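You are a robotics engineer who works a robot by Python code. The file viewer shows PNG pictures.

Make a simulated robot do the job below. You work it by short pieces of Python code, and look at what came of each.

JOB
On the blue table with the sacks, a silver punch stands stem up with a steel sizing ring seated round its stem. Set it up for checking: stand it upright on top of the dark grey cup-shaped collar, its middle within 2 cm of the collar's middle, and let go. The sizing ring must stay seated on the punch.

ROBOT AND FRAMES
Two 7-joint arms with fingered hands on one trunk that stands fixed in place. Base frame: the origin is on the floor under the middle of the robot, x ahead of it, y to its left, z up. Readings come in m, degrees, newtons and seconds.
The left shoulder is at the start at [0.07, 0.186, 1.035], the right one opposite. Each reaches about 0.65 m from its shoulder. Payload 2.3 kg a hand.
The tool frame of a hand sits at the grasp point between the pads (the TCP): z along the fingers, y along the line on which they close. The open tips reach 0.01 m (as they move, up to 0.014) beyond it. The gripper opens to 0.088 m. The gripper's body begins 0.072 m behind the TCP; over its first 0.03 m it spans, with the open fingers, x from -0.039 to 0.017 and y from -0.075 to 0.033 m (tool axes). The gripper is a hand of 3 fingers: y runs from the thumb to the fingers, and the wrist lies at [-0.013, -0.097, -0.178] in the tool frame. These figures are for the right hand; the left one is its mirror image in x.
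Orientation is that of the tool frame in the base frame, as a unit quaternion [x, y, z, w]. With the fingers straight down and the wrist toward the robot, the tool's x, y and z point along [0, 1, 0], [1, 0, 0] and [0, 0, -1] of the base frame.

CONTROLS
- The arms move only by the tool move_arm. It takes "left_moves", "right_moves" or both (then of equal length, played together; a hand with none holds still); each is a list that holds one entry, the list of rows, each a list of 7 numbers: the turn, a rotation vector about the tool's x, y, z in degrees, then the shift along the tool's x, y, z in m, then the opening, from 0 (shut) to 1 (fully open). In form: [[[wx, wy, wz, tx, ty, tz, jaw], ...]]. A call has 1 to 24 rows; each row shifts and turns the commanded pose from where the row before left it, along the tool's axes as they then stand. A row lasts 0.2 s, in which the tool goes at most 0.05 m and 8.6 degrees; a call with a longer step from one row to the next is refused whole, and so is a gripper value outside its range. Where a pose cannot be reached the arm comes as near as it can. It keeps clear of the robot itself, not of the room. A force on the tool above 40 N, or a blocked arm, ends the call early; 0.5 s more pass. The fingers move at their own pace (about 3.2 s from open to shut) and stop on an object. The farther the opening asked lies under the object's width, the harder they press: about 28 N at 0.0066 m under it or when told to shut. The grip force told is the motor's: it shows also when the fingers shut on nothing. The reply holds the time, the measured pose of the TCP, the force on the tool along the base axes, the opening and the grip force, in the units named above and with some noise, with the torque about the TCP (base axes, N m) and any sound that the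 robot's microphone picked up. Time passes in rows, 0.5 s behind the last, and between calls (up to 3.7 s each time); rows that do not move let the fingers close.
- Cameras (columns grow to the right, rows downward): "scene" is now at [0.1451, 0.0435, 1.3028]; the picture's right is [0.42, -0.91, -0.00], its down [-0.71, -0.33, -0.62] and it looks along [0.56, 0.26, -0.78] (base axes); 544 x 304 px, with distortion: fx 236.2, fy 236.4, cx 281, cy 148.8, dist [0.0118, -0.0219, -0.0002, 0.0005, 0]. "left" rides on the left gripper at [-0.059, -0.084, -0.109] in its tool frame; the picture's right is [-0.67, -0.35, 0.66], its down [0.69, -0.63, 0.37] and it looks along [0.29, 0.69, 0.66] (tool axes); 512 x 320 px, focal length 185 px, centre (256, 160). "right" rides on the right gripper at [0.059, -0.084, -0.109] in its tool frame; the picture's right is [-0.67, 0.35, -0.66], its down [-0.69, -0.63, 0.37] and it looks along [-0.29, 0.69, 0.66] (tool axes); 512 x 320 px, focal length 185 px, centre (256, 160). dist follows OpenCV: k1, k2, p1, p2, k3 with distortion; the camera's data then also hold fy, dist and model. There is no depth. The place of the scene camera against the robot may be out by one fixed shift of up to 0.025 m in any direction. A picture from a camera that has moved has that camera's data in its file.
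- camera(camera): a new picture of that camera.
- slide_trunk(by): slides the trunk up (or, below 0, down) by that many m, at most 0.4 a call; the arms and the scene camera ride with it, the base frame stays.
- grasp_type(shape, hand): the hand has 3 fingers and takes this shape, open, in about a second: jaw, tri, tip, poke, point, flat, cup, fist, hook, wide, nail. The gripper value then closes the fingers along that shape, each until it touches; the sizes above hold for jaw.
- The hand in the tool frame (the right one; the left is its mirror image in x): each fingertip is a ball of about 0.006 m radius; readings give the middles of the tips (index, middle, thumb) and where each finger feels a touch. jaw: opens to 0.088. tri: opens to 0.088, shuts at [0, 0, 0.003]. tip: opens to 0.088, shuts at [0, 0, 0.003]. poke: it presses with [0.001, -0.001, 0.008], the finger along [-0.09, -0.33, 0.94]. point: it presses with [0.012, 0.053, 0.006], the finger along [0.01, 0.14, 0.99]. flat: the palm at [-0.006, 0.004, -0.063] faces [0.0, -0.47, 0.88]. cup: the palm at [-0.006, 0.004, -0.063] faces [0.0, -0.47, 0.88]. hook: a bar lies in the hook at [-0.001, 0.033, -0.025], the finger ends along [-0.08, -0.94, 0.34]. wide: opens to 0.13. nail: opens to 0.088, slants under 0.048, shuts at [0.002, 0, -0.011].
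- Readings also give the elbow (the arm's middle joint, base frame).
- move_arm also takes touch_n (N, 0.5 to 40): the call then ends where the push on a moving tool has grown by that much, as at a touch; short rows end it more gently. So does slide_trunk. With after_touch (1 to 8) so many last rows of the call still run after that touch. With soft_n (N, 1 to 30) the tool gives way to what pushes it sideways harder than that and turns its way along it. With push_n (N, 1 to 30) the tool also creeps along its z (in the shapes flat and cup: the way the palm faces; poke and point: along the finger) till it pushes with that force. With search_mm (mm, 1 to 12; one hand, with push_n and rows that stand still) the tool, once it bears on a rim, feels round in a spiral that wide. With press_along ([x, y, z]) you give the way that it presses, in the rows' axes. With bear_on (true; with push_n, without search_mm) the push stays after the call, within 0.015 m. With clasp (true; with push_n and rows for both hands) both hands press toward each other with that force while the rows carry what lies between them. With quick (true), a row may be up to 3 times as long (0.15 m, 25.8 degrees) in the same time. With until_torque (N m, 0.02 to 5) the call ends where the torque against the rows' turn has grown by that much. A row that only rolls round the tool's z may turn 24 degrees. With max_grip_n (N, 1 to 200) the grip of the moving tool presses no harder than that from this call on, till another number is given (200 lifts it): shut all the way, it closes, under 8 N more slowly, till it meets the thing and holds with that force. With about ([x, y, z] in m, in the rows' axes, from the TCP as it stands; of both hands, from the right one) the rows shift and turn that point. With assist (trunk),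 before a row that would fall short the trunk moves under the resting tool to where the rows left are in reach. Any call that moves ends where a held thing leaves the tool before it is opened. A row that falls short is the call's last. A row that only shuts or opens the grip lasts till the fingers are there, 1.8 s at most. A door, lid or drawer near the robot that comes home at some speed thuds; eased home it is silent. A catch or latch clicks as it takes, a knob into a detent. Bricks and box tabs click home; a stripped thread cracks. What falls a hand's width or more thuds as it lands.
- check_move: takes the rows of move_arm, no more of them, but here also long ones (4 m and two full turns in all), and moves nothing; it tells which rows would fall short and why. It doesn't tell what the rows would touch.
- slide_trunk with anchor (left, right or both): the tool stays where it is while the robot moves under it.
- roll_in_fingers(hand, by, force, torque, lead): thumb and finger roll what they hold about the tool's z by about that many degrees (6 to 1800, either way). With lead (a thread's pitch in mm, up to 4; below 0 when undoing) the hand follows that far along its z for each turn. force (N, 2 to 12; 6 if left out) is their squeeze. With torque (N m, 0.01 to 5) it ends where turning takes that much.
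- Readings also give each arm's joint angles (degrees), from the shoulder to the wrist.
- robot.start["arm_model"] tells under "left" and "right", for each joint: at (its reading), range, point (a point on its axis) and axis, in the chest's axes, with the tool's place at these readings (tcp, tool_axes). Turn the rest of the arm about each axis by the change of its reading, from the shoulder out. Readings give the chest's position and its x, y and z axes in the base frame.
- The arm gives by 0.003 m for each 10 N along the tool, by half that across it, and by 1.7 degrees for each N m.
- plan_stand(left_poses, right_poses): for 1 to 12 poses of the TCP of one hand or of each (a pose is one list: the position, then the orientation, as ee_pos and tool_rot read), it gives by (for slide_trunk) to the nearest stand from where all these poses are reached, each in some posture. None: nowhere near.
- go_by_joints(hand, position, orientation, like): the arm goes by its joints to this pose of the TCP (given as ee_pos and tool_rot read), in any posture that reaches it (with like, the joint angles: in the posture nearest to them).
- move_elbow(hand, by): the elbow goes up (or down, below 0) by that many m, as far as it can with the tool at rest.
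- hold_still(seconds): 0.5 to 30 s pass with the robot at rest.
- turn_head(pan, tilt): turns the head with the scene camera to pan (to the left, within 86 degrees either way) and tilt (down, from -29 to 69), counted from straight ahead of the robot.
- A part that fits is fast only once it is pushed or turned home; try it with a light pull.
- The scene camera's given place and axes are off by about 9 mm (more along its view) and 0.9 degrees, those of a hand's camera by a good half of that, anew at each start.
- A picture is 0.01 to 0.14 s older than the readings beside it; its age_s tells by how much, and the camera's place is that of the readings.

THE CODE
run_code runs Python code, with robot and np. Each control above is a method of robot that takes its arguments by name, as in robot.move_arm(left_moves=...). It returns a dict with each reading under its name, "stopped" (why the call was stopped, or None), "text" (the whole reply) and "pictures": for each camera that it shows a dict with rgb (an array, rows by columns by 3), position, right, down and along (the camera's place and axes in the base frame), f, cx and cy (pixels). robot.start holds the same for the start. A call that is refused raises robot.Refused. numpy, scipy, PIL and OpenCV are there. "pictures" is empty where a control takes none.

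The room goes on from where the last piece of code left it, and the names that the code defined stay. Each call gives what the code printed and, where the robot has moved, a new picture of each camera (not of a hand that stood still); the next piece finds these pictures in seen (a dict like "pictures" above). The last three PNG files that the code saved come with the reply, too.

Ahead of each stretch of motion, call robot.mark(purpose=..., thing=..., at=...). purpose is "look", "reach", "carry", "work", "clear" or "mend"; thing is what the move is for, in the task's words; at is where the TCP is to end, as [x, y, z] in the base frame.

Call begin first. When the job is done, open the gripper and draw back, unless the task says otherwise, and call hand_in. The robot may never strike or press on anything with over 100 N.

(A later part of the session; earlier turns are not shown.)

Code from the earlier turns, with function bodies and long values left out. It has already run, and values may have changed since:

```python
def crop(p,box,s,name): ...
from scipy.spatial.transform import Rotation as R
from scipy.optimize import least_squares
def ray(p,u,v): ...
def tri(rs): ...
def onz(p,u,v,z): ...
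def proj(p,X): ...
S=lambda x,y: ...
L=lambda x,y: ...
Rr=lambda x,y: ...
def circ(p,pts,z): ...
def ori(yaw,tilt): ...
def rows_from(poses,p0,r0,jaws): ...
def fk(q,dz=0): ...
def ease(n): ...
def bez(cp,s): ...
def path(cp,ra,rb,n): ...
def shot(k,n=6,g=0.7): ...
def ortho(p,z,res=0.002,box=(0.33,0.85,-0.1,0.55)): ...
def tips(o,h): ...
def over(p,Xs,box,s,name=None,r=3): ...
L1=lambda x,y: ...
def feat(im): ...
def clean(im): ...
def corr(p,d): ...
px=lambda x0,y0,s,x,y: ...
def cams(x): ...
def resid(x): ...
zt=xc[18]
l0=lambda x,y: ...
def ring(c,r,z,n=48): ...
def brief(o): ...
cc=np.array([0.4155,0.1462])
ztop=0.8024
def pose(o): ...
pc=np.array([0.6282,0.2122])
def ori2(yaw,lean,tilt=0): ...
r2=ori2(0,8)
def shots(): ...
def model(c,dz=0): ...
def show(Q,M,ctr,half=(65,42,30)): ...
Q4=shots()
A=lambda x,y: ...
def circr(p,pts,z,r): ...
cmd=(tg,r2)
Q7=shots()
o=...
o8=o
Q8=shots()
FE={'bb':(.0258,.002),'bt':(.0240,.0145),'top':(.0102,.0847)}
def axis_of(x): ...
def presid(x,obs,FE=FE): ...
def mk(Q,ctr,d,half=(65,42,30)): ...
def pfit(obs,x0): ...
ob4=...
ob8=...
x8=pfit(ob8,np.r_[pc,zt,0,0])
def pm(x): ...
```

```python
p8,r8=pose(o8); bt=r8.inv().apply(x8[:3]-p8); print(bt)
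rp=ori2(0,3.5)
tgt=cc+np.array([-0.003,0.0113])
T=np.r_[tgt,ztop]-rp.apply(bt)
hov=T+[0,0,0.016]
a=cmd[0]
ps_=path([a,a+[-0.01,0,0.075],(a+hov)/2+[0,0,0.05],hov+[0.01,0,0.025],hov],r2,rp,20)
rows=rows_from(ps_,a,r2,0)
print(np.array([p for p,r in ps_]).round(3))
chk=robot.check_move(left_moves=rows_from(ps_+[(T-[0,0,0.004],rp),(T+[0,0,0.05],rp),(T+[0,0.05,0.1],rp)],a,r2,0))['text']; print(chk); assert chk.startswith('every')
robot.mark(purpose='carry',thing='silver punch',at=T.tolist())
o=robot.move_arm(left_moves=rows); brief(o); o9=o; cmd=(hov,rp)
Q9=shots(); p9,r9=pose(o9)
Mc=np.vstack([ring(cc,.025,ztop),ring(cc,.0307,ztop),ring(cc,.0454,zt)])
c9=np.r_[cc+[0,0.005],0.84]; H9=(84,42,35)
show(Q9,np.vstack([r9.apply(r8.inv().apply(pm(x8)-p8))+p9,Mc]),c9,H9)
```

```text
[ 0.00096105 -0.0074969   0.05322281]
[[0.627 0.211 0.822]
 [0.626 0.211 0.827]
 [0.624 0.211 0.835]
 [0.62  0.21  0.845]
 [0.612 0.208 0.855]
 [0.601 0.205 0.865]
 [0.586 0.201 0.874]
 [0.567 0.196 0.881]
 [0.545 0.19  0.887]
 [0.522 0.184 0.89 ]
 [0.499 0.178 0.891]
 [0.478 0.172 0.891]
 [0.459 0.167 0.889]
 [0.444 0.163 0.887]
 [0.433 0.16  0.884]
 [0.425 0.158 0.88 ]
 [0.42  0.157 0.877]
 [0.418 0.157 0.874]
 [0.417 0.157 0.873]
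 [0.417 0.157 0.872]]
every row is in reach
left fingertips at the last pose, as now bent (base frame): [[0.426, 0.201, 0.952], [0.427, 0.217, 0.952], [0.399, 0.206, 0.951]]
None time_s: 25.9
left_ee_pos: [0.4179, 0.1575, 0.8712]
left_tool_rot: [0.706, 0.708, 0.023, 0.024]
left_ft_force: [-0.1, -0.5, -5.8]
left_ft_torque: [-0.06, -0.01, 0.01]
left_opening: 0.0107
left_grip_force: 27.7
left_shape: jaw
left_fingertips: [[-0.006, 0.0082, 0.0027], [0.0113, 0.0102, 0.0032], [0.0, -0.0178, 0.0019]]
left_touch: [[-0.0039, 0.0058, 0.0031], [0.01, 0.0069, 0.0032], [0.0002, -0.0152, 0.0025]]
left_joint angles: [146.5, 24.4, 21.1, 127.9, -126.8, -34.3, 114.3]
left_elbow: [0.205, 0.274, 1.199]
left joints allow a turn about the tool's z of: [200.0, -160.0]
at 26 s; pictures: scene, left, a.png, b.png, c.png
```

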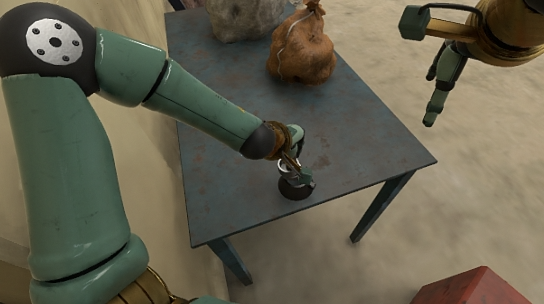

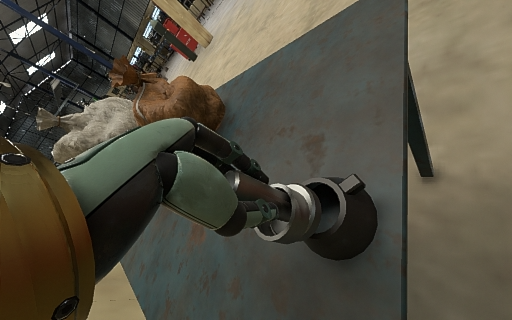

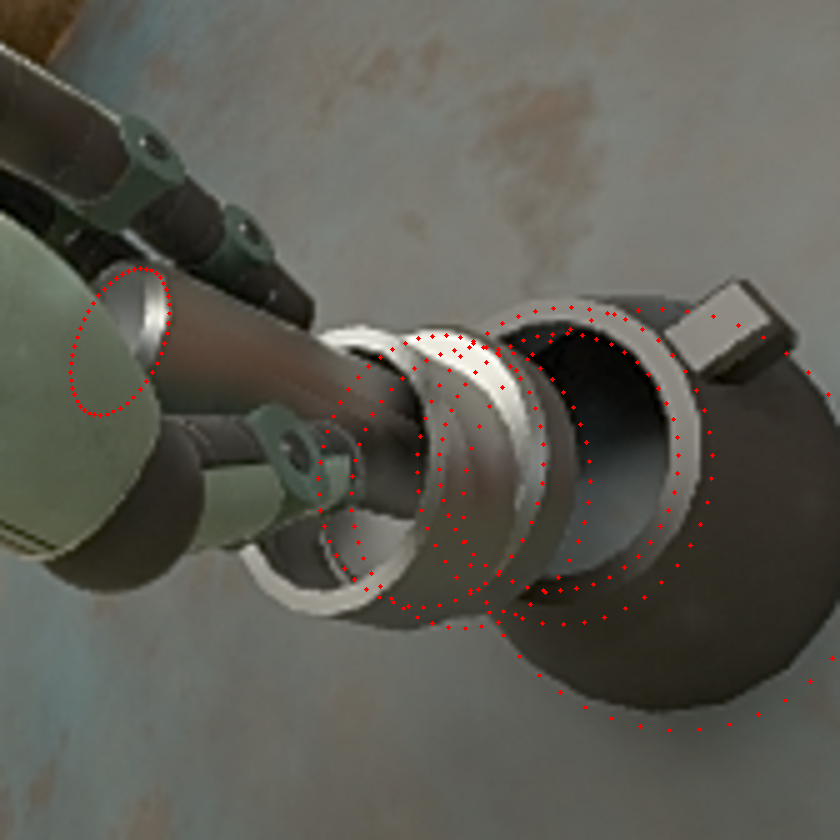

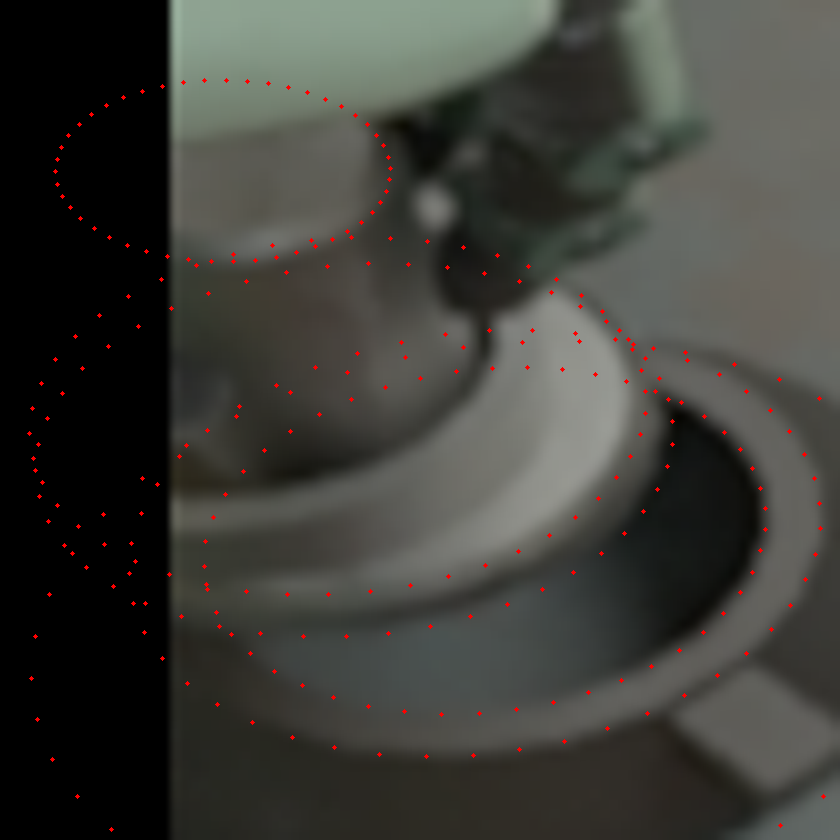

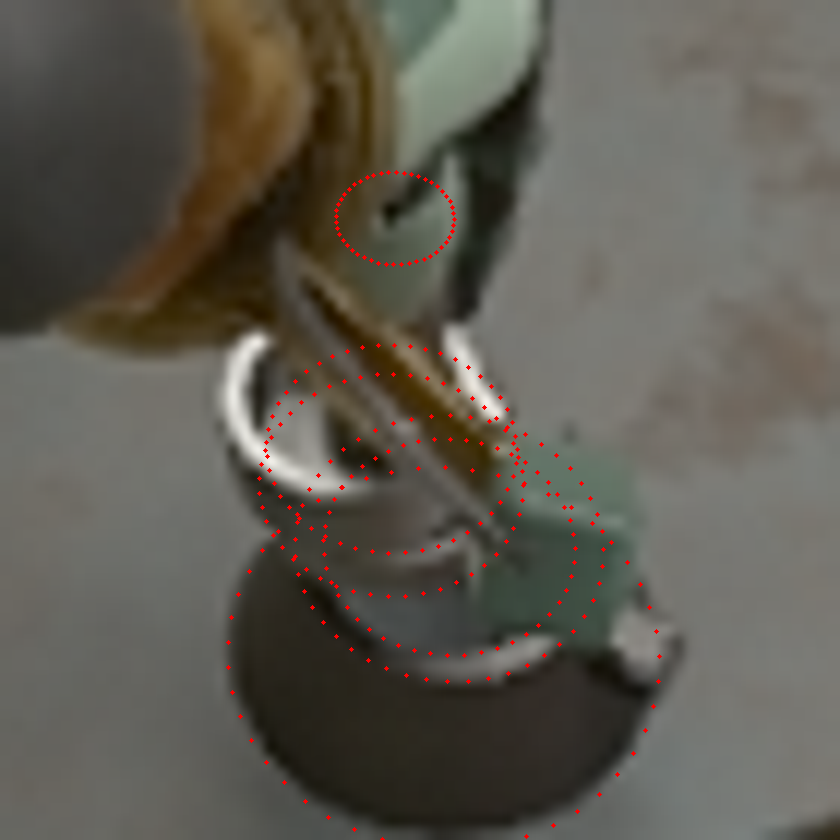

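```python
FC={'in':(.025,0),'out':(.0307,0),'bot':(.0454,zt-ztop)}
dc={'left':{'in':[(515,335),(560,322),(620,345),(658,395),(671,455),(655,520),(610,565),(565,577)],'out':[(500,317),(560,298),(630,316),(680,372),(703,450),(685,520)],'bot':[(495,625),(540,673),(600,701),(670,711),(740,695),(800,655),(835,605),(820,395)]},
    'right':{'in':[(690,412),(745,465),(764,525),(735,592),(670,652),(560,700),(440,716),(330,693)],'out':[(800,440),(823,520),(790,610),(690,692),(560,742),(430,756),(330,745)]}}
oc=mk(Q9,c9,dc,H9)
def cfit(obs):
    f=least_squares(lambda x:presid(np.r_[x,0,0],obs,FC),np.r_[cc,ztop],x_scale=.001); print('collar',f.x.round(4),np.sqrt(np.mean(f.fun**2)).round(2)); return f.x
cl=cfit([b for b in oc if b[0] is Q9['left']]); cr=cfit([b for b in oc if b[0] is Q9['right']])
dp={'left':{'sil':[(170,270),(230,297),(305,332)],'top':[(115,266),(138,272),(146,300),(143,330),(133,355)],'bb':[(530,362),(562,405),(577,465),(568,530),(535,585),(490,612)],'bt':[(435,330),(485,352),(518,398),(529,460)]},
    'right':{'bb':[(662,440),(635,505),(570,563),(480,605),(380,628),(280,630)],'bt':[(560,293),(610,345),(631,400),(605,475),(540,530),(450,570)],'top':[(360,135),(372,175),(335,218),(270,238),(200,237)]}}
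op=mk(Q9,c9,dp,H9)
xl=pfit([b for b in op if b[0] is Q9['left']],np.r_[tgt,0.818,0,0]); print('rel left only',xl[:3]-cl)
Q9c=dict(Q9,left=dict(Q9['left'],position=Q9['left']['position']+np.r_[cc,ztop]-cl))
x9=pfit(mk(Q9c,c9,dp,H9),np.r_[tgt,0.818,0,0]); print('rel both',x9[:3]-np.r_[cc,ztop])
pfit([b for b in ob4 if b[0] is Q4['left']],np.r_[pc,zt,0,0])
show(Q9c,np.vstack([pm(x9),Mc]),c9,H9)
```

```text
collar [0.4195 0.1468 0.7993] 0.73
collar [0.4157 0.1466 0.8006] 0.26
[ 0.4155  0.1591  0.8183 -1.7839  1.6911] rms 0.25 sd [6.000e-04 3.000e-04 1.800e-03 6.906e-01 1.094e+00]
rel left only [-0.00396667  0.01232589  0.01900992]
[ 0.4126  0.1574  0.8244 -0.9885  0.6959] rms 0.5 sd [3.000e-04 2.000e-04 4.000e-04 2.207e-01 2.864e-01]
rel both [-0.00288055  0.01121705  0.02198559]
[ 0.6306  0.2129  0.7602 -0.1379  0.7568] rms 0.53 sd [5.000e-04 3.000e-04 1.000e-03 4.424e-01 7.468e-01]
at 26 s; pictures: a.png, b.png, c.png
```

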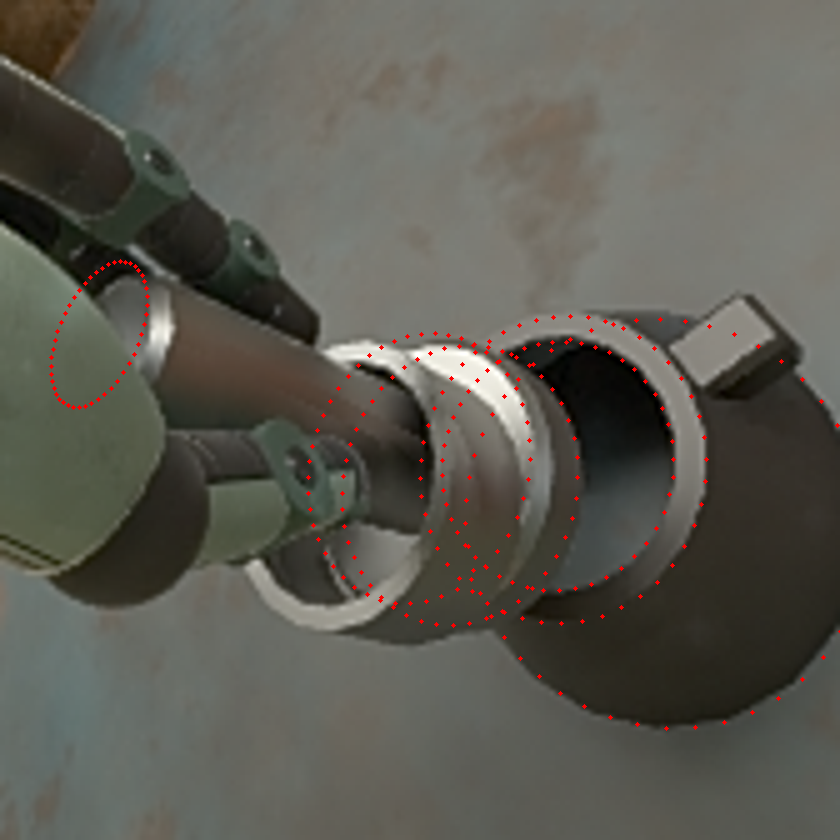

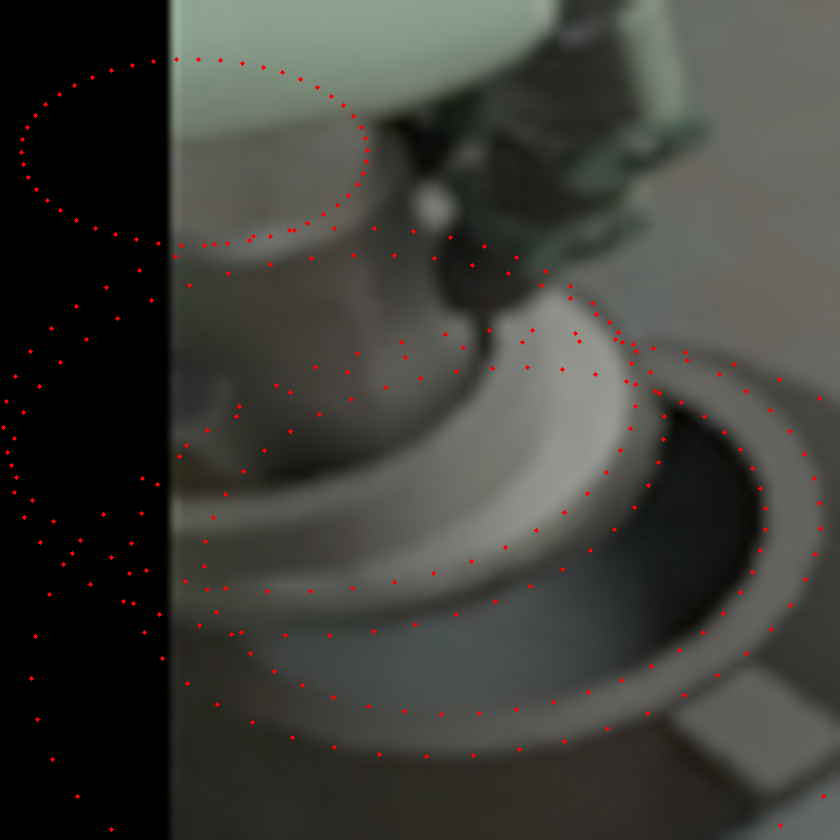

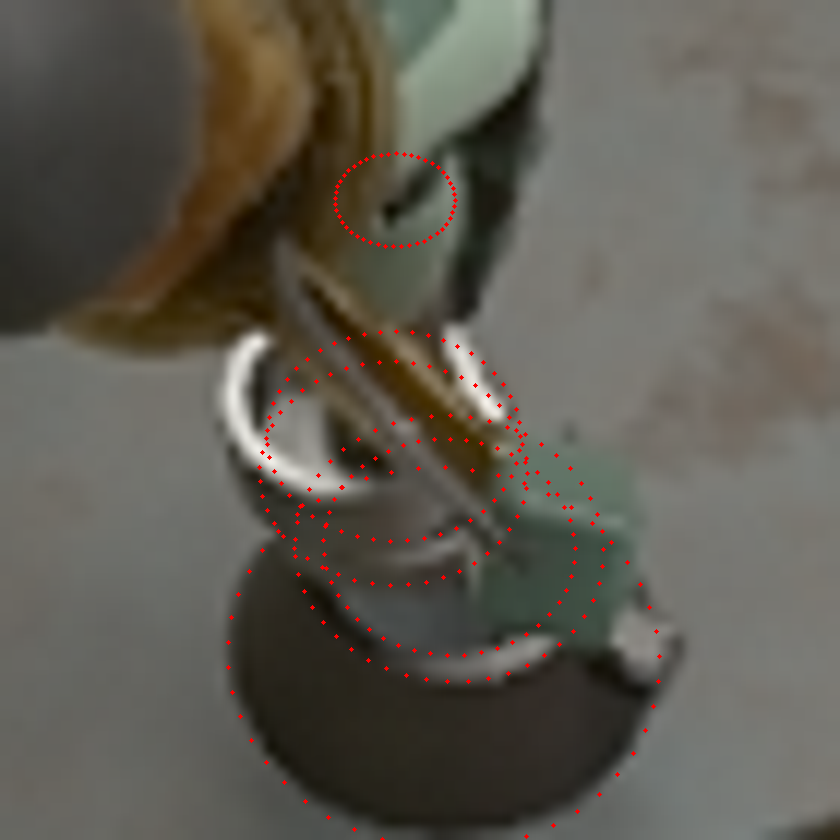

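```python
op2=[(Q9c['left'] if b[0] is Q9['left'] else b[0],b[1],b[2]) for b in op]
x9=pfit(op2,np.r_[tgt,0.818,0,0]); rel=x9[:3]-np.r_[cc,ztop]; print(rel)
assert np.linalg.norm(rel[:2]-[-0.0035,0.0118])<0.003
dr=R.from_rotvec(np.radians([-0.8*x9[3],-0.6*x9[4],0])); rq=dr*rp
base_now=hov+rp.apply(bt)
base_t=base_now+np.r_[np.array([-0.0035,0.0115])-rel[:2],-rel[2]]
T=base_t-rq.apply(bt); print(T)
ps_=path([hov,T+[0,0,0.004]],rp,rq,5)+[(T+[0,0,0.004-0.001*i],rq) for i in range(1,11)]
robot.mark(purpose='carry',thing='silver punch',at=T.tolist())
o=robot.move_arm(left_moves=rows_from(ps_,hov,rp,0),touch_n=4.5); brief(o); o10=o
Q10=shots(); p10,r10=pose(o10)
c10=np.r_[cc+[0,0.005],0.825]
show(Q10,np.vstack([pm(np.r_[cc+[-0.0035,0.0115],ztop,0,0]),Mc])[::2],c10,H9)
```

```text
[ 0.4121  0.1585  0.8207 -1.8135  1.8118] rms 0.58 sd [2.000e-04 2.000e-04 4.000e-04 2.404e-01 2.883e-01]
[-0.00340272  0.01227936  0.01830629]
[0.41561953 0.15440233 0.85370409]
stopped in row 10 (left hand): the force on the tool changed by as much as was asked; the commanded pose now lies on the row's line, as far along as the tool got time_s: 28.4
left_ee_pos: [0.4175, 0.1545, 0.8536]
left_tool_rot: [0.706, 0.707, 0.037, 0.021]
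left_ft_force: [0.2, -0.4, -4.5]
left_ft_torque: [-0.03, -0.01, 0.04]
left_opening: 0.0109
left_grip_force: 27.9
left_shape: jaw
left_fingertips: [[-0.0054, 0.0091, 0.0035], [0.0113, 0.0102, 0.0032], [-0.0011, -0.0197, 0.0022]]
left_touch: [[-0.0029, 0.0059, 0.0031], [0.0095, 0.0058, 0.0024], [0.0011, -0.0148, 0.0024]]
left_joint angles: [141.2, 24.9, 23.3, 129.0, -133.4, -40.3, 119.0]
left_elbow: [0.2204, 0.2747, 1.1889]
left joints allow a turn about the tool's z of: [200.0, -170.0]
stopped in row 10 (left hand): the force on the tool changed by as much as was asked; the commanded pose now lies on the row's line, as far along as the tool got
at 28 s; pictures: scene, left, a.png, b.png, c.png
```

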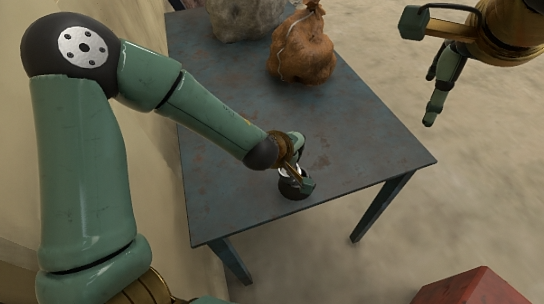

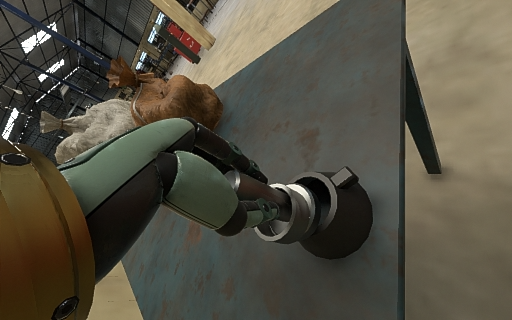

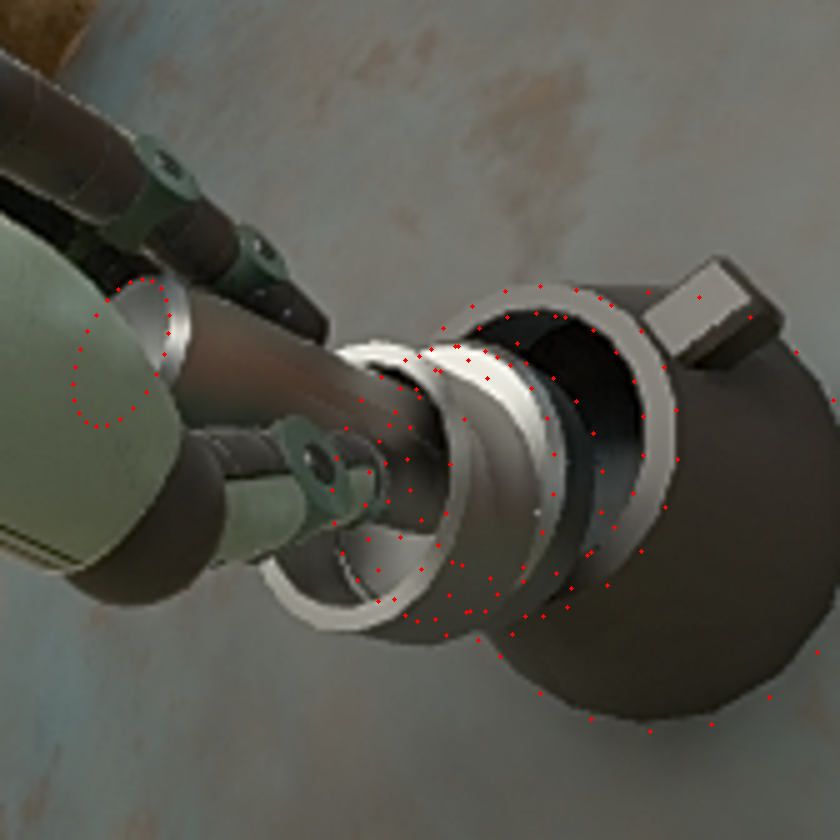

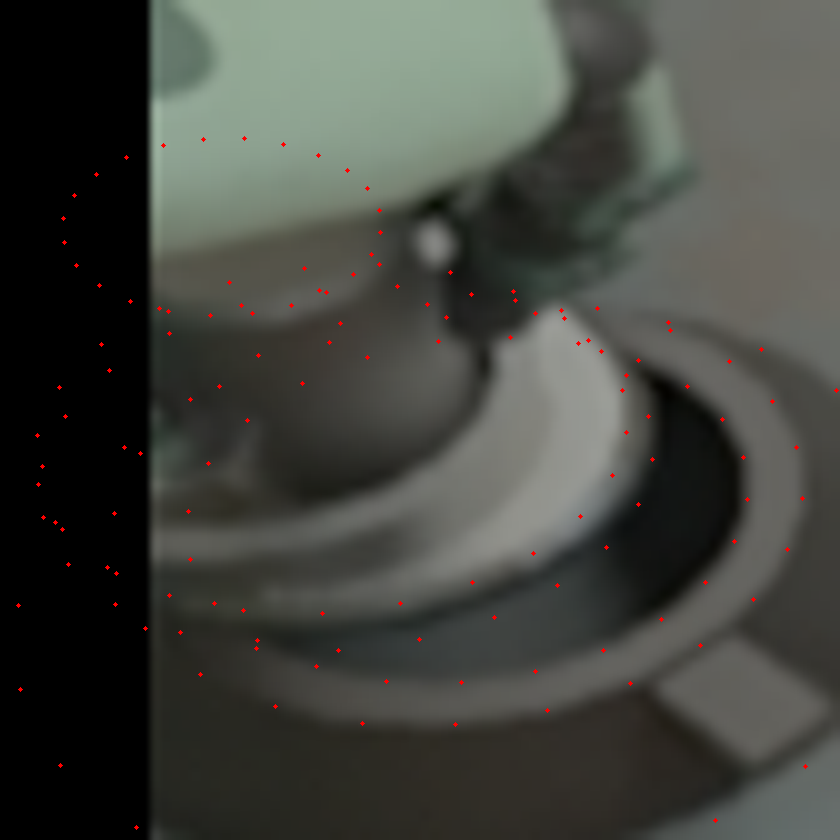

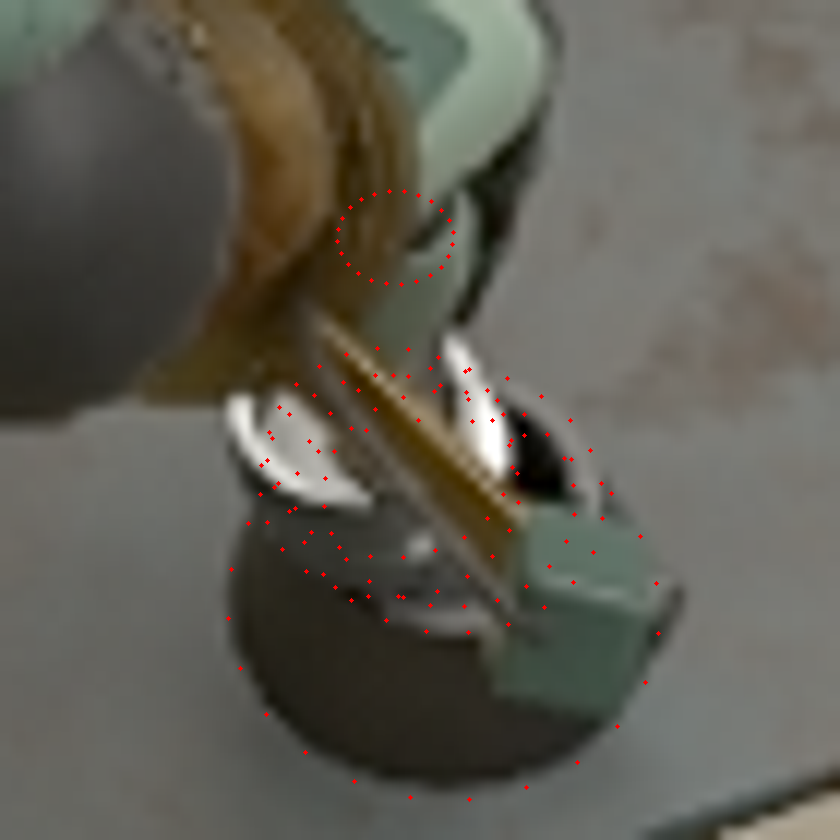

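```python
d=rq.inv().apply([0,0,-0.001]).tolist()
robot.mark(purpose='carry',thing='silver punch',at=(p10+[0,0,-0.002]).tolist())
o=robot.move_arm(left_moves=[[[0,0,0,*d,0]]*2+[[0]*7]*3]); brief(o); o11=o
Q11=shots(); p11,r11=pose(o11)
show(Q11,np.array([[0,0,0.]]),c10,H9)
```

```text
None time_s: 29.5
left_ee_pos: [0.4163, 0.1554, 0.8537]
left_tool_rot: [0.706, 0.707, 0.038, 0.021]
left_ft_force: [-1.2, -1.3, 0.5]
left_mean force: [-0.16, -1.23, -0.62]
left_ft_torque: [-0.01, -0.01, 0.0]
left_opening: 0.0108
left_grip_force: 28.0
left_shape: jaw
left_fingertips: [[-0.0054, 0.0091, 0.0035], [0.0113, 0.0102, 0.0032], [0.0, -0.0183, 0.0025]]
left_touch: [[-0.003, 0.0062, 0.0034], [0.0104, 0.0061, 0.0033], [0.0012, -0.0143, 0.0017]]
left_joint angles: [141.0, 25.2, 23.1, 128.7, -133.7, -40.1, 118.8]
left_elbow: [0.2212, 0.2763, 1.1865]
left joints allow a turn about the tool's z of: [200.0, -170.0]
at 30 s; pictures: scene, a.png, b.png, c.png
```

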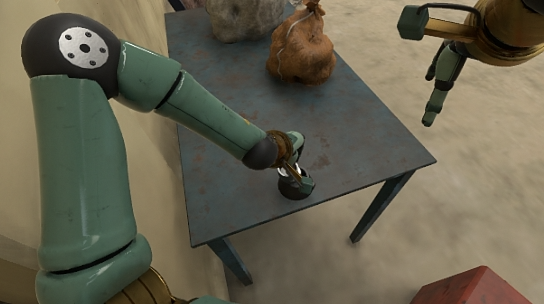

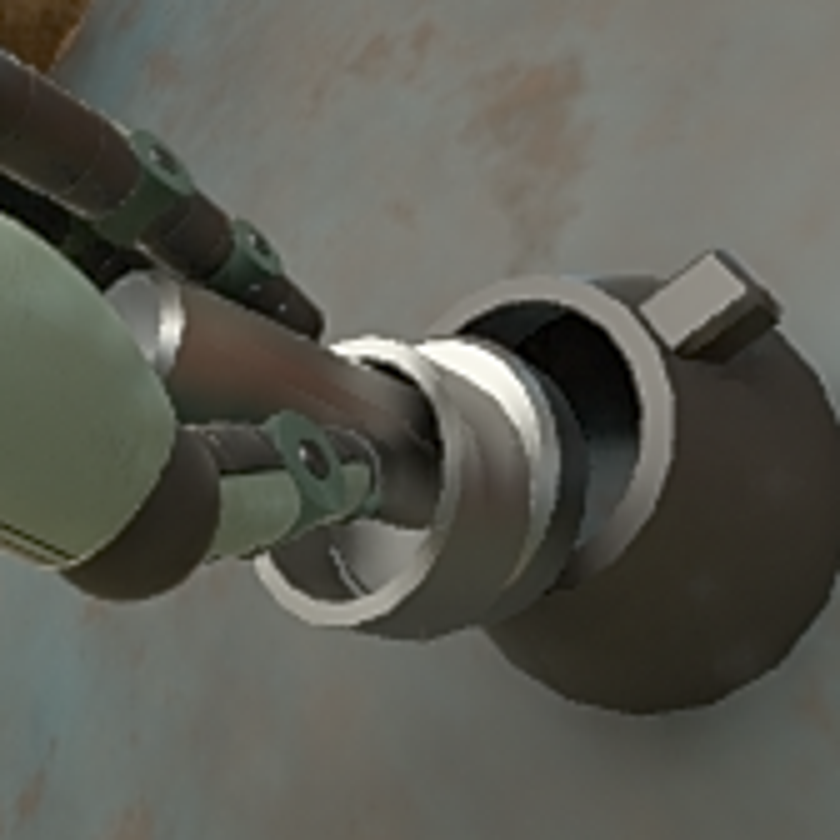

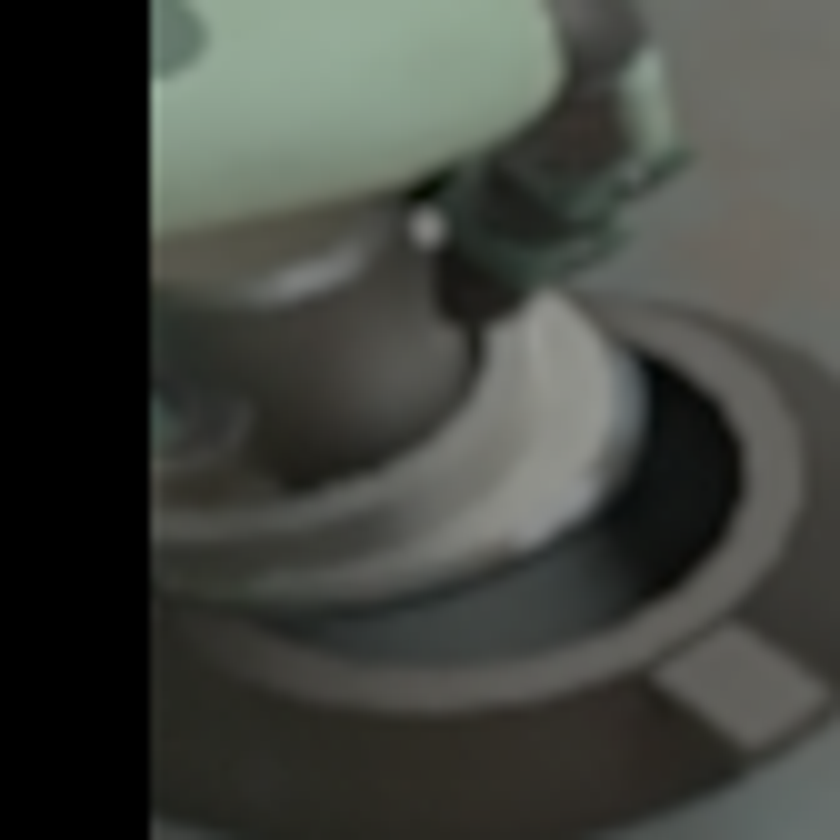

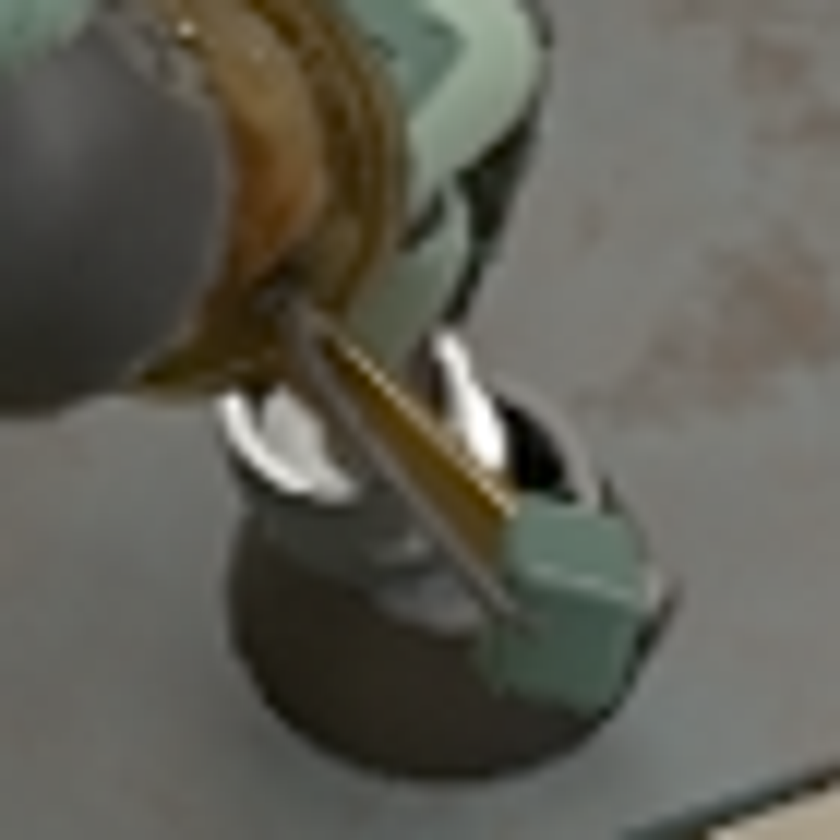

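```python
dc={'left':{'in':[(470,325),(535,299),(590,322),(625,367),(641,425),(630,490),(598,535)],'out':[(450,312),(490,285),(540,275),(600,294),(650,345),(674,420),(660,500)],'bot':[(490,637),(535,680),(590,707),(650,715),(720,700),(780,662),(830,590),(805,365)]},
    'right':{'in':[(660,358),(715,402),(743,475),(718,545),(650,603),(550,650),(430,668),(340,655)],'out':[(775,390),(803,475),(772,560),(680,638),(560,693),(430,712),(320,700)]}}
oc=mk(Q11,c10,dc,H9)
cl=cfit([b for b in oc if b[0] is Q11['left']]); cr=cfit([b for b in oc if b[0] is Q11['right']])
dp={'left':{'sil':[(185,281),(250,311),(320,343)],'top':[(130,275),(153,283),(160,310),(157,340),(148,362)],'bb':[(540,370),(573,412),(589,470),(580,535),(548,590),(500,620)],'bt':[(450,339),(497,360),(530,405),(541,465)]},
    'right':{'bb':[(645,430),(615,495),(550,548),(460,587),(370,610),(280,613)],'bt':[(555,295),(598,340),(615,395),(590,465),(525,520),(440,555)]}}
op=mk(Q11,c10,dp,H9)
xl=pfit([b for b in op if b[0] is Q11['left']],np.r_[tgt,0.80,0,0]); print('rel left only',xl[:3]-cl)
sh={'left':cl,'right':cr}
op2=[(dict(b[0],position=b[0]['position']+np.r_[cc,ztop]-(cl if b[0] is Q11['left'] else cr)),b[1],b[2]) for b in op]
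x11=pfit(op2,np.r_[tgt,0.80,0,0]); rel=x11[:3]-np.r_[cc,ztop]; print(rel,np.linalg.norm(rel[:2]))
```

```text
collar [0.4187 0.1465 0.7996] 0.61
collar [0.416  0.1471 0.803 ] 0.24
[ 0.4151  0.1594  0.8007 -0.2392  0.4228] rms 0.18 sd [7.0000e-04 3.0000e-04 1.8000e-03 7.2200e-01 1.1574e+00]
rel left only [-0.00359804  0.01288957  0.00111752]
[ 0.4125  0.1596  0.8021 -0.5793  1.2193] rms 0.37 sd [3.000e-04 3.000e-04 1.000e-03 4.000e-01 7.932e-01]
[-0.00297647  0.01338054 -0.00033788] 0.013707593039656667
at 30 s; pictures: none, as the robot has not moved
```

```python
robot.mark(purpose='clear',thing='silver punch',at=p11.tolist())
o=robot.move_arm(left_moves=[[[0,0,0,0,0,0,j] for j in [0.08,0.15,0.22,0.3,0.7]]]); brief(o); o12=o
Q12=shots(); p12,r12=pose(o12)
show(Q12,np.vstack([pm(x11),Mc])[::2],c10,H9)
```

```text
None time_s: 32.0
left_ee_pos: [0.4163, 0.1553, 0.8535]
left_tool_rot: [0.706, 0.707, 0.039, 0.02]
left_ft_force: [0.4, 1.0, 0.2]
left_mean force: [0.24, 0.0, -0.71]
left_ft_torque: [-0.01, 0.0, -0.02]
left_opening: 0.0605
left_grip_force: 0.0
left_shape: jaw
left_fingertips: [[-0.0048, 0.038, 0.0037], [0.009, 0.0367, 0.0042], [0.0013, -0.0369, 0.0022]]
left_joint angles: [140.9, 25.1, 23.2, 128.7, -133.5, -40.1, 118.8]
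left_elbow: [0.2212, 0.2763, 1.1865]
left joints allow a turn about the tool's z of: [200.0, -170.0]
at 32 s; pictures: scene, left, a.png, b.png, c.png
```

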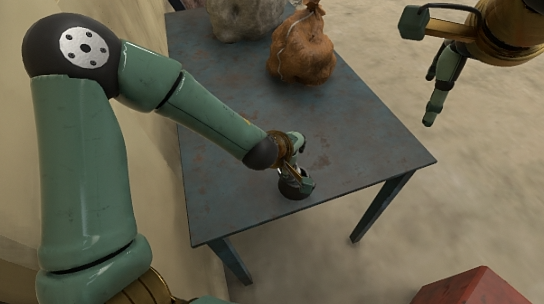

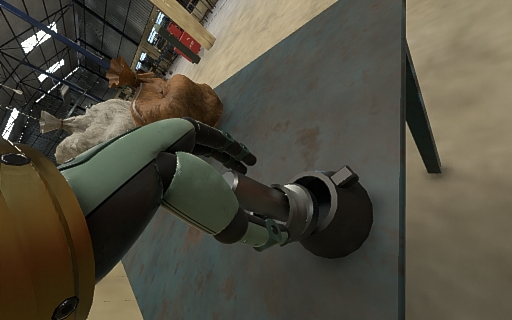

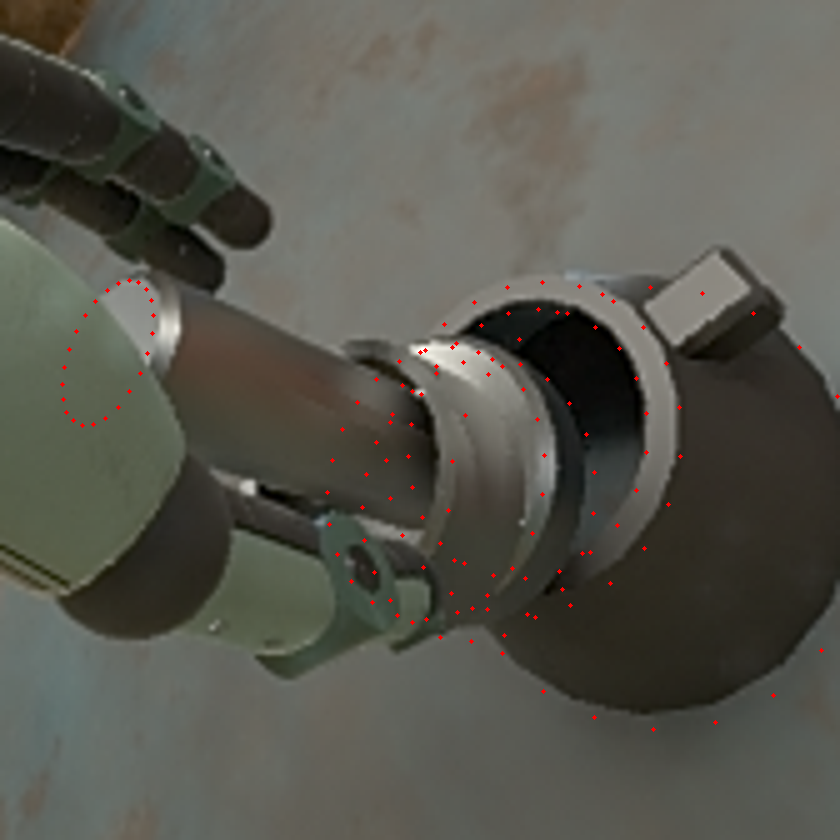

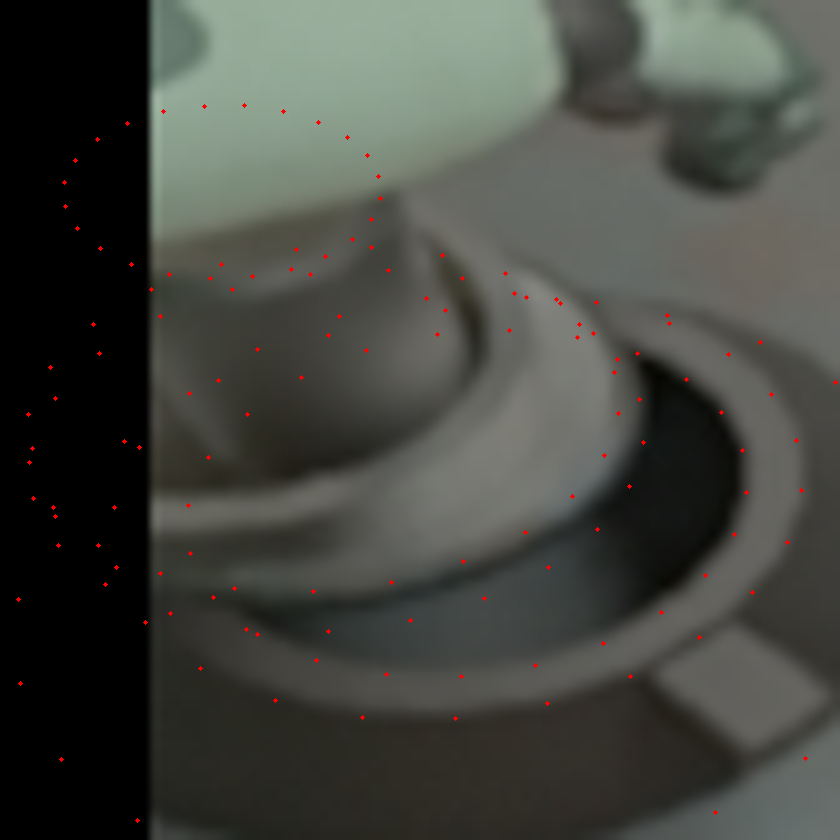

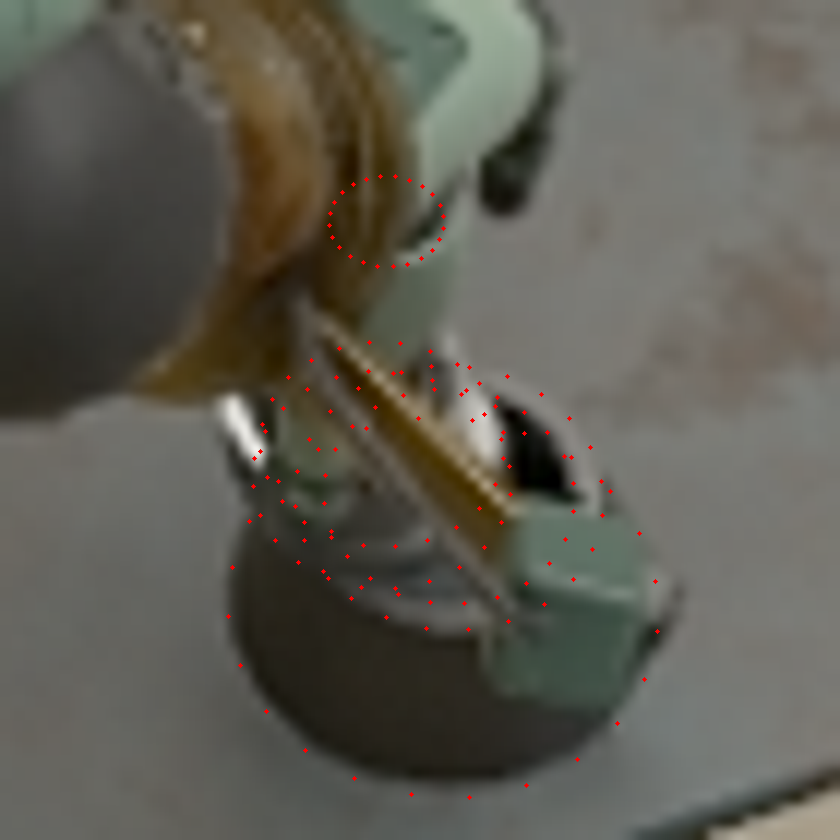

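```python
end=np.array([0.44,0.28,0.98])
ps_=path([p12,p12+[0,0,0.07],p12+[0,0.01,0.115],end],rq,rq,11)
rows=rows_from(ps_,p12,rq,np.linspace(0.76,1,11))
chk=robot.check_move(left_moves=rows)['text']; print(chk); assert chk.startswith('every')
robot.mark(purpose='clear',thing='silver punch',at=end.tolist())
o=robot.move_arm(left_moves=rows); brief(o)
Q13=shots(); H13=(52,42,30)
show(Q13,np.vstack([pm(np.r_[x11[:3],0,0]),Mc])[::2],c10,H13)
```

```text
every row is in reach
left fingertips at the last pose, as now bent (base frame): [[0.478, 0.274, 0.978], [0.477, 0.288, 0.978], [0.404, 0.281, 0.974]]
stopped in row 9 (left hand): the arm was blocked (forearm on something outside); the commanded pose is now the measured one time_s: 34.1
left_ee_pos: [0.424, 0.1954, 0.9571]
left_tool_rot: [0.706, 0.707, 0.039, 0.02]
left_ft_force: [0.3, 0.3, 0.5]
left_ft_torque: [0.0, -0.01, 0.0]
left_opening: 0.0809
left_grip_force: 0.1
left_shape: jaw
left_fingertips: [[-0.0051, 0.0468, 0.0031], [0.0094, 0.0468, 0.004], [0.0003, -0.0478, 0.0019]]
left_joint angles: [167.3, 23.5, 10.8, 121.7, -83.2, -23.6, 68.3]
left_elbow: [0.1408, 0.2739, 1.2372]
left joints allow a turn about the tool's z of: [140.0, -150.0]
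the left forearm leant on something, up to 17 N
stops so far: 1
stopped in row 9 (left hand): the arm was blocked (forearm on something outside); the commanded pose is now the measured one
at 34 s; pictures: scene, left, a.png, b.png, c.png
```

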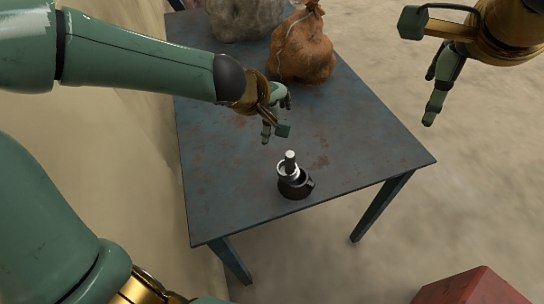

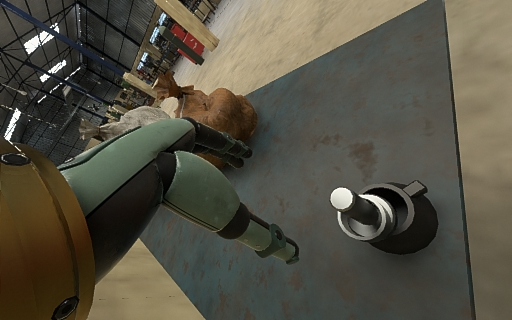

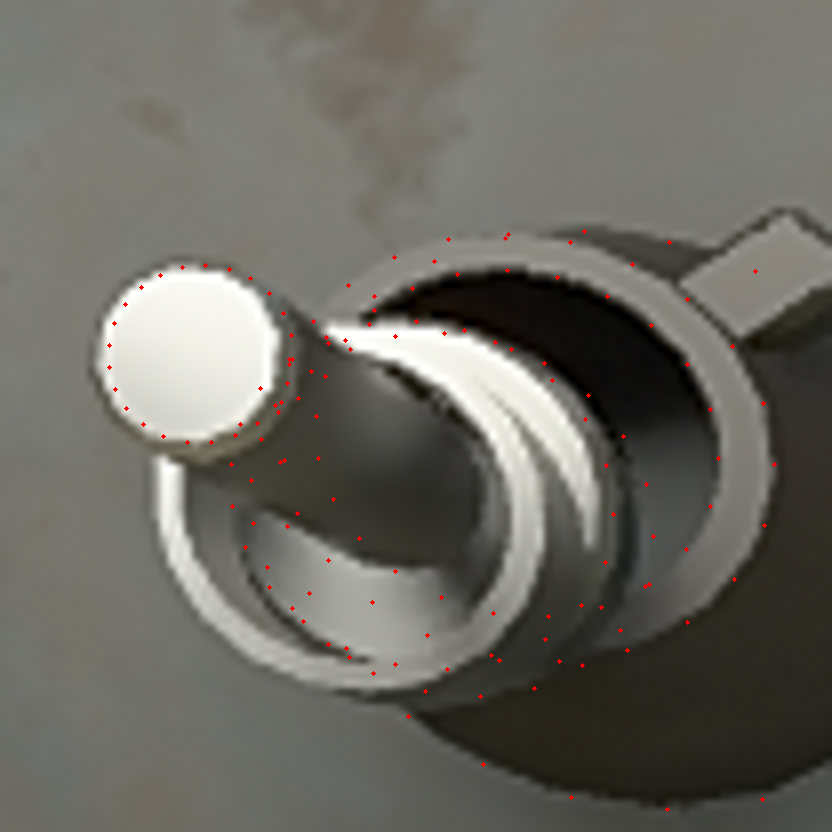

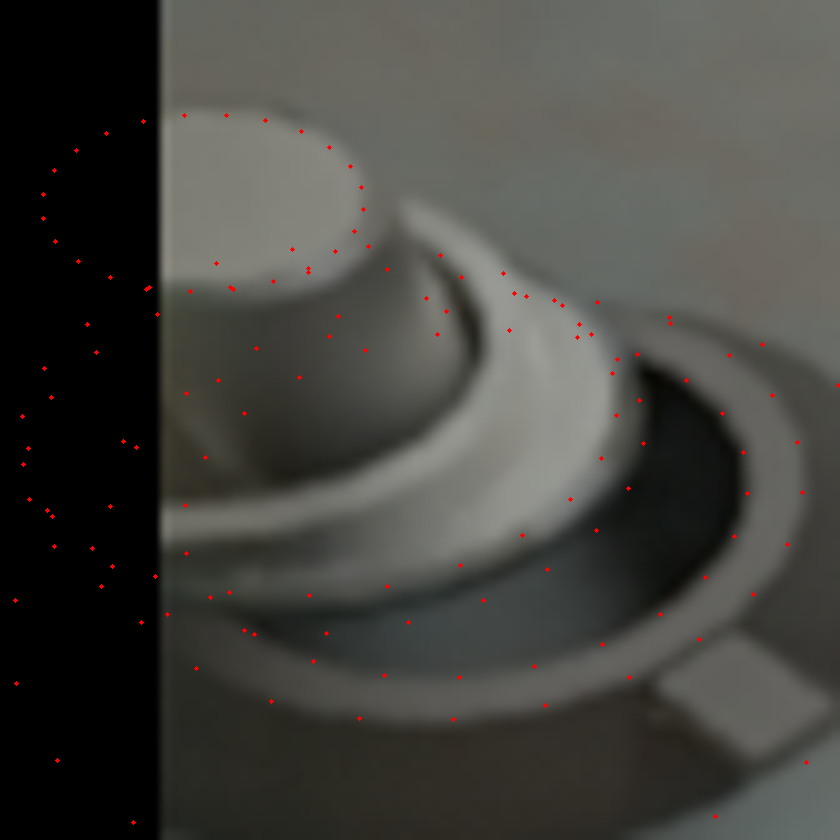

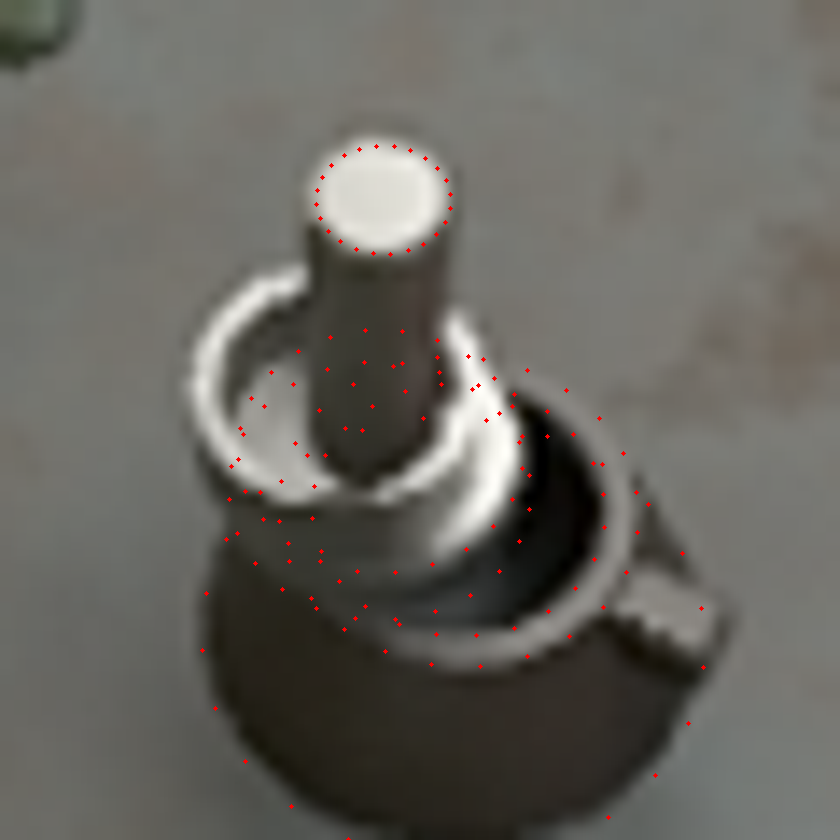

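```python
o13=o
e1,e2=onz(Q13['scene'],191,246,zt),onz(Q13['scene'],165,13,zt); dd=(e2-e1)/np.linalg.norm(e2-e1); nn=np.array([-dd[1],dd[0],0])
print('table edge',e1.round(3),e2.round(3),'normal',nn.round(2))
print('wall foot',[round(float((onz(Q13['scene'],*q,0)-e1)@nn),3) for q in [(222,265),(227,297)]])
for nm,oo in [('start',robot.start),('placed',o12),('hover',o9),('now',o13)]:
    print(nm,'elbow beyond edge',round(float((np.array(oo['left_elbow'])-e1)@nn),3), ((fk(np.array(oo['left_joint angles']))[2][3:]-e1)@nn).round(3))
o=robot.hold_still(seconds=0.5); print(o['text'])
dc={'left':{'in':[(390,303),(450,275),(520,269),(610,298),(685,365),(720,455),(700,540),(650,590)],'out':[(345,305),(420,250),(510,235),(630,268),(730,352),(772,460),(745,565)]}}
dp={'left':{'top':[(190,266),(250,287),(280,350),(252,418),(185,443),(125,415),(102,355),(128,293)],'bb':[(610,430),(635,490),(636,560),(605,625)],'bt':[(400,322),(480,335),(550,385),(590,450),(600,510)]}}
cl=cfit(mk(Q13,c10,dc,H13)); xl=pfit(mk(Q13,c10,dp,H13),np.r_[tgt,.8,0,0]); print(xl[:3]-cl,np.linalg.norm((xl[:3]-cl)[:2]))
```

```text
table edge [0.183 0.291 0.76 ] [1.066 1.164 0.76 ] normal [-0.7   0.71  0.  ]
wall foot [0.072, 0.075]
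start elbow beyond edge -0.098 [-0.097 -0.087 -0.047 -0.071]
placed elbow beyond edge -0.037 [-0.038 -0.091 -0.175 -0.2  ]
hover elbow beyond edge -0.027 [-0.029 -0.084 -0.173 -0.199]
now elbow beyond edge 0.018 [ 0.018 -0.04  -0.15  -0.175]
time_s: 34.6
left_ee_pos: [0.4238, 0.1954, 0.9572]
left_tool_rot: [0.706, 0.707, 0.039, 0.02]
left_ft_force: [-0.1, -0.7, 1.0]
left_mean force: [0.19, 0.11, -0.22]
left_ft_torque: [0.0, -0.03, -0.01]
left_opening: 0.0809
left_grip_force: 0.2
left_shape: jaw
left_fingertips: [[-0.0051, 0.0468, 0.0031], [0.0094, 0.0468, 0.004], [0.0003, -0.0478, 0.0019]]
left_joint angles: [167.5, 23.5, 10.7, 121.9, -83.3, -23.6, 68.5]
left_elbow: [0.1376, 0.2717, 1.2369]
right_ee_pos: [0.4552, -0.031, 1.0765]
right_tool_rot: [0.707, 0.708, -0.002, -0.001]
right_ft_force: [0.1, -0.8, -0.3]
right_mean force: [0.1, 0.06, 0.53]
right_ft_torque: [0.03, -0.02, 0.02]
right_opening: 0.0878
right_grip_force: 0.0
right_shape: jaw
right_fingertips: [[0.0052, 0.0482, 0.0022], [-0.009, 0.0496, 0.0029], [0.0001, -0.0496, 0.002]]
right_joint angles: [162.6, -11.8, 21.4, 71.4, -13.3, -54.6, 29.6]
right_elbow: [0.1584, -0.1298, 1.2416]
the left forearm leant on something, up to 5 N
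trunk travel left (down, up): [-0.593, 0.247]
chest position: [0.0065, -0.0001, 1.0352]
chest axes: [[1.0, -0.0001, -0.0064], [0.0001, 1.0, 0.0], [0.0064, 0.0, 1.0]]
head pan, tilt: [25.0, 51.4]
stops so far: 1
collar [0.4159 0.1462 0.7998] 0.45
[ 0.4146  0.1602  0.7994 -0.3679 -0.162 ] rms 0.13 sd [7.000e-04 3.000e-04 2.300e-03 3.762e-01 4.207e-01]
[-0.00123907  0.01403065 -0.00042087] 0.014085256150274669
at 35 s; pictures: scene
```

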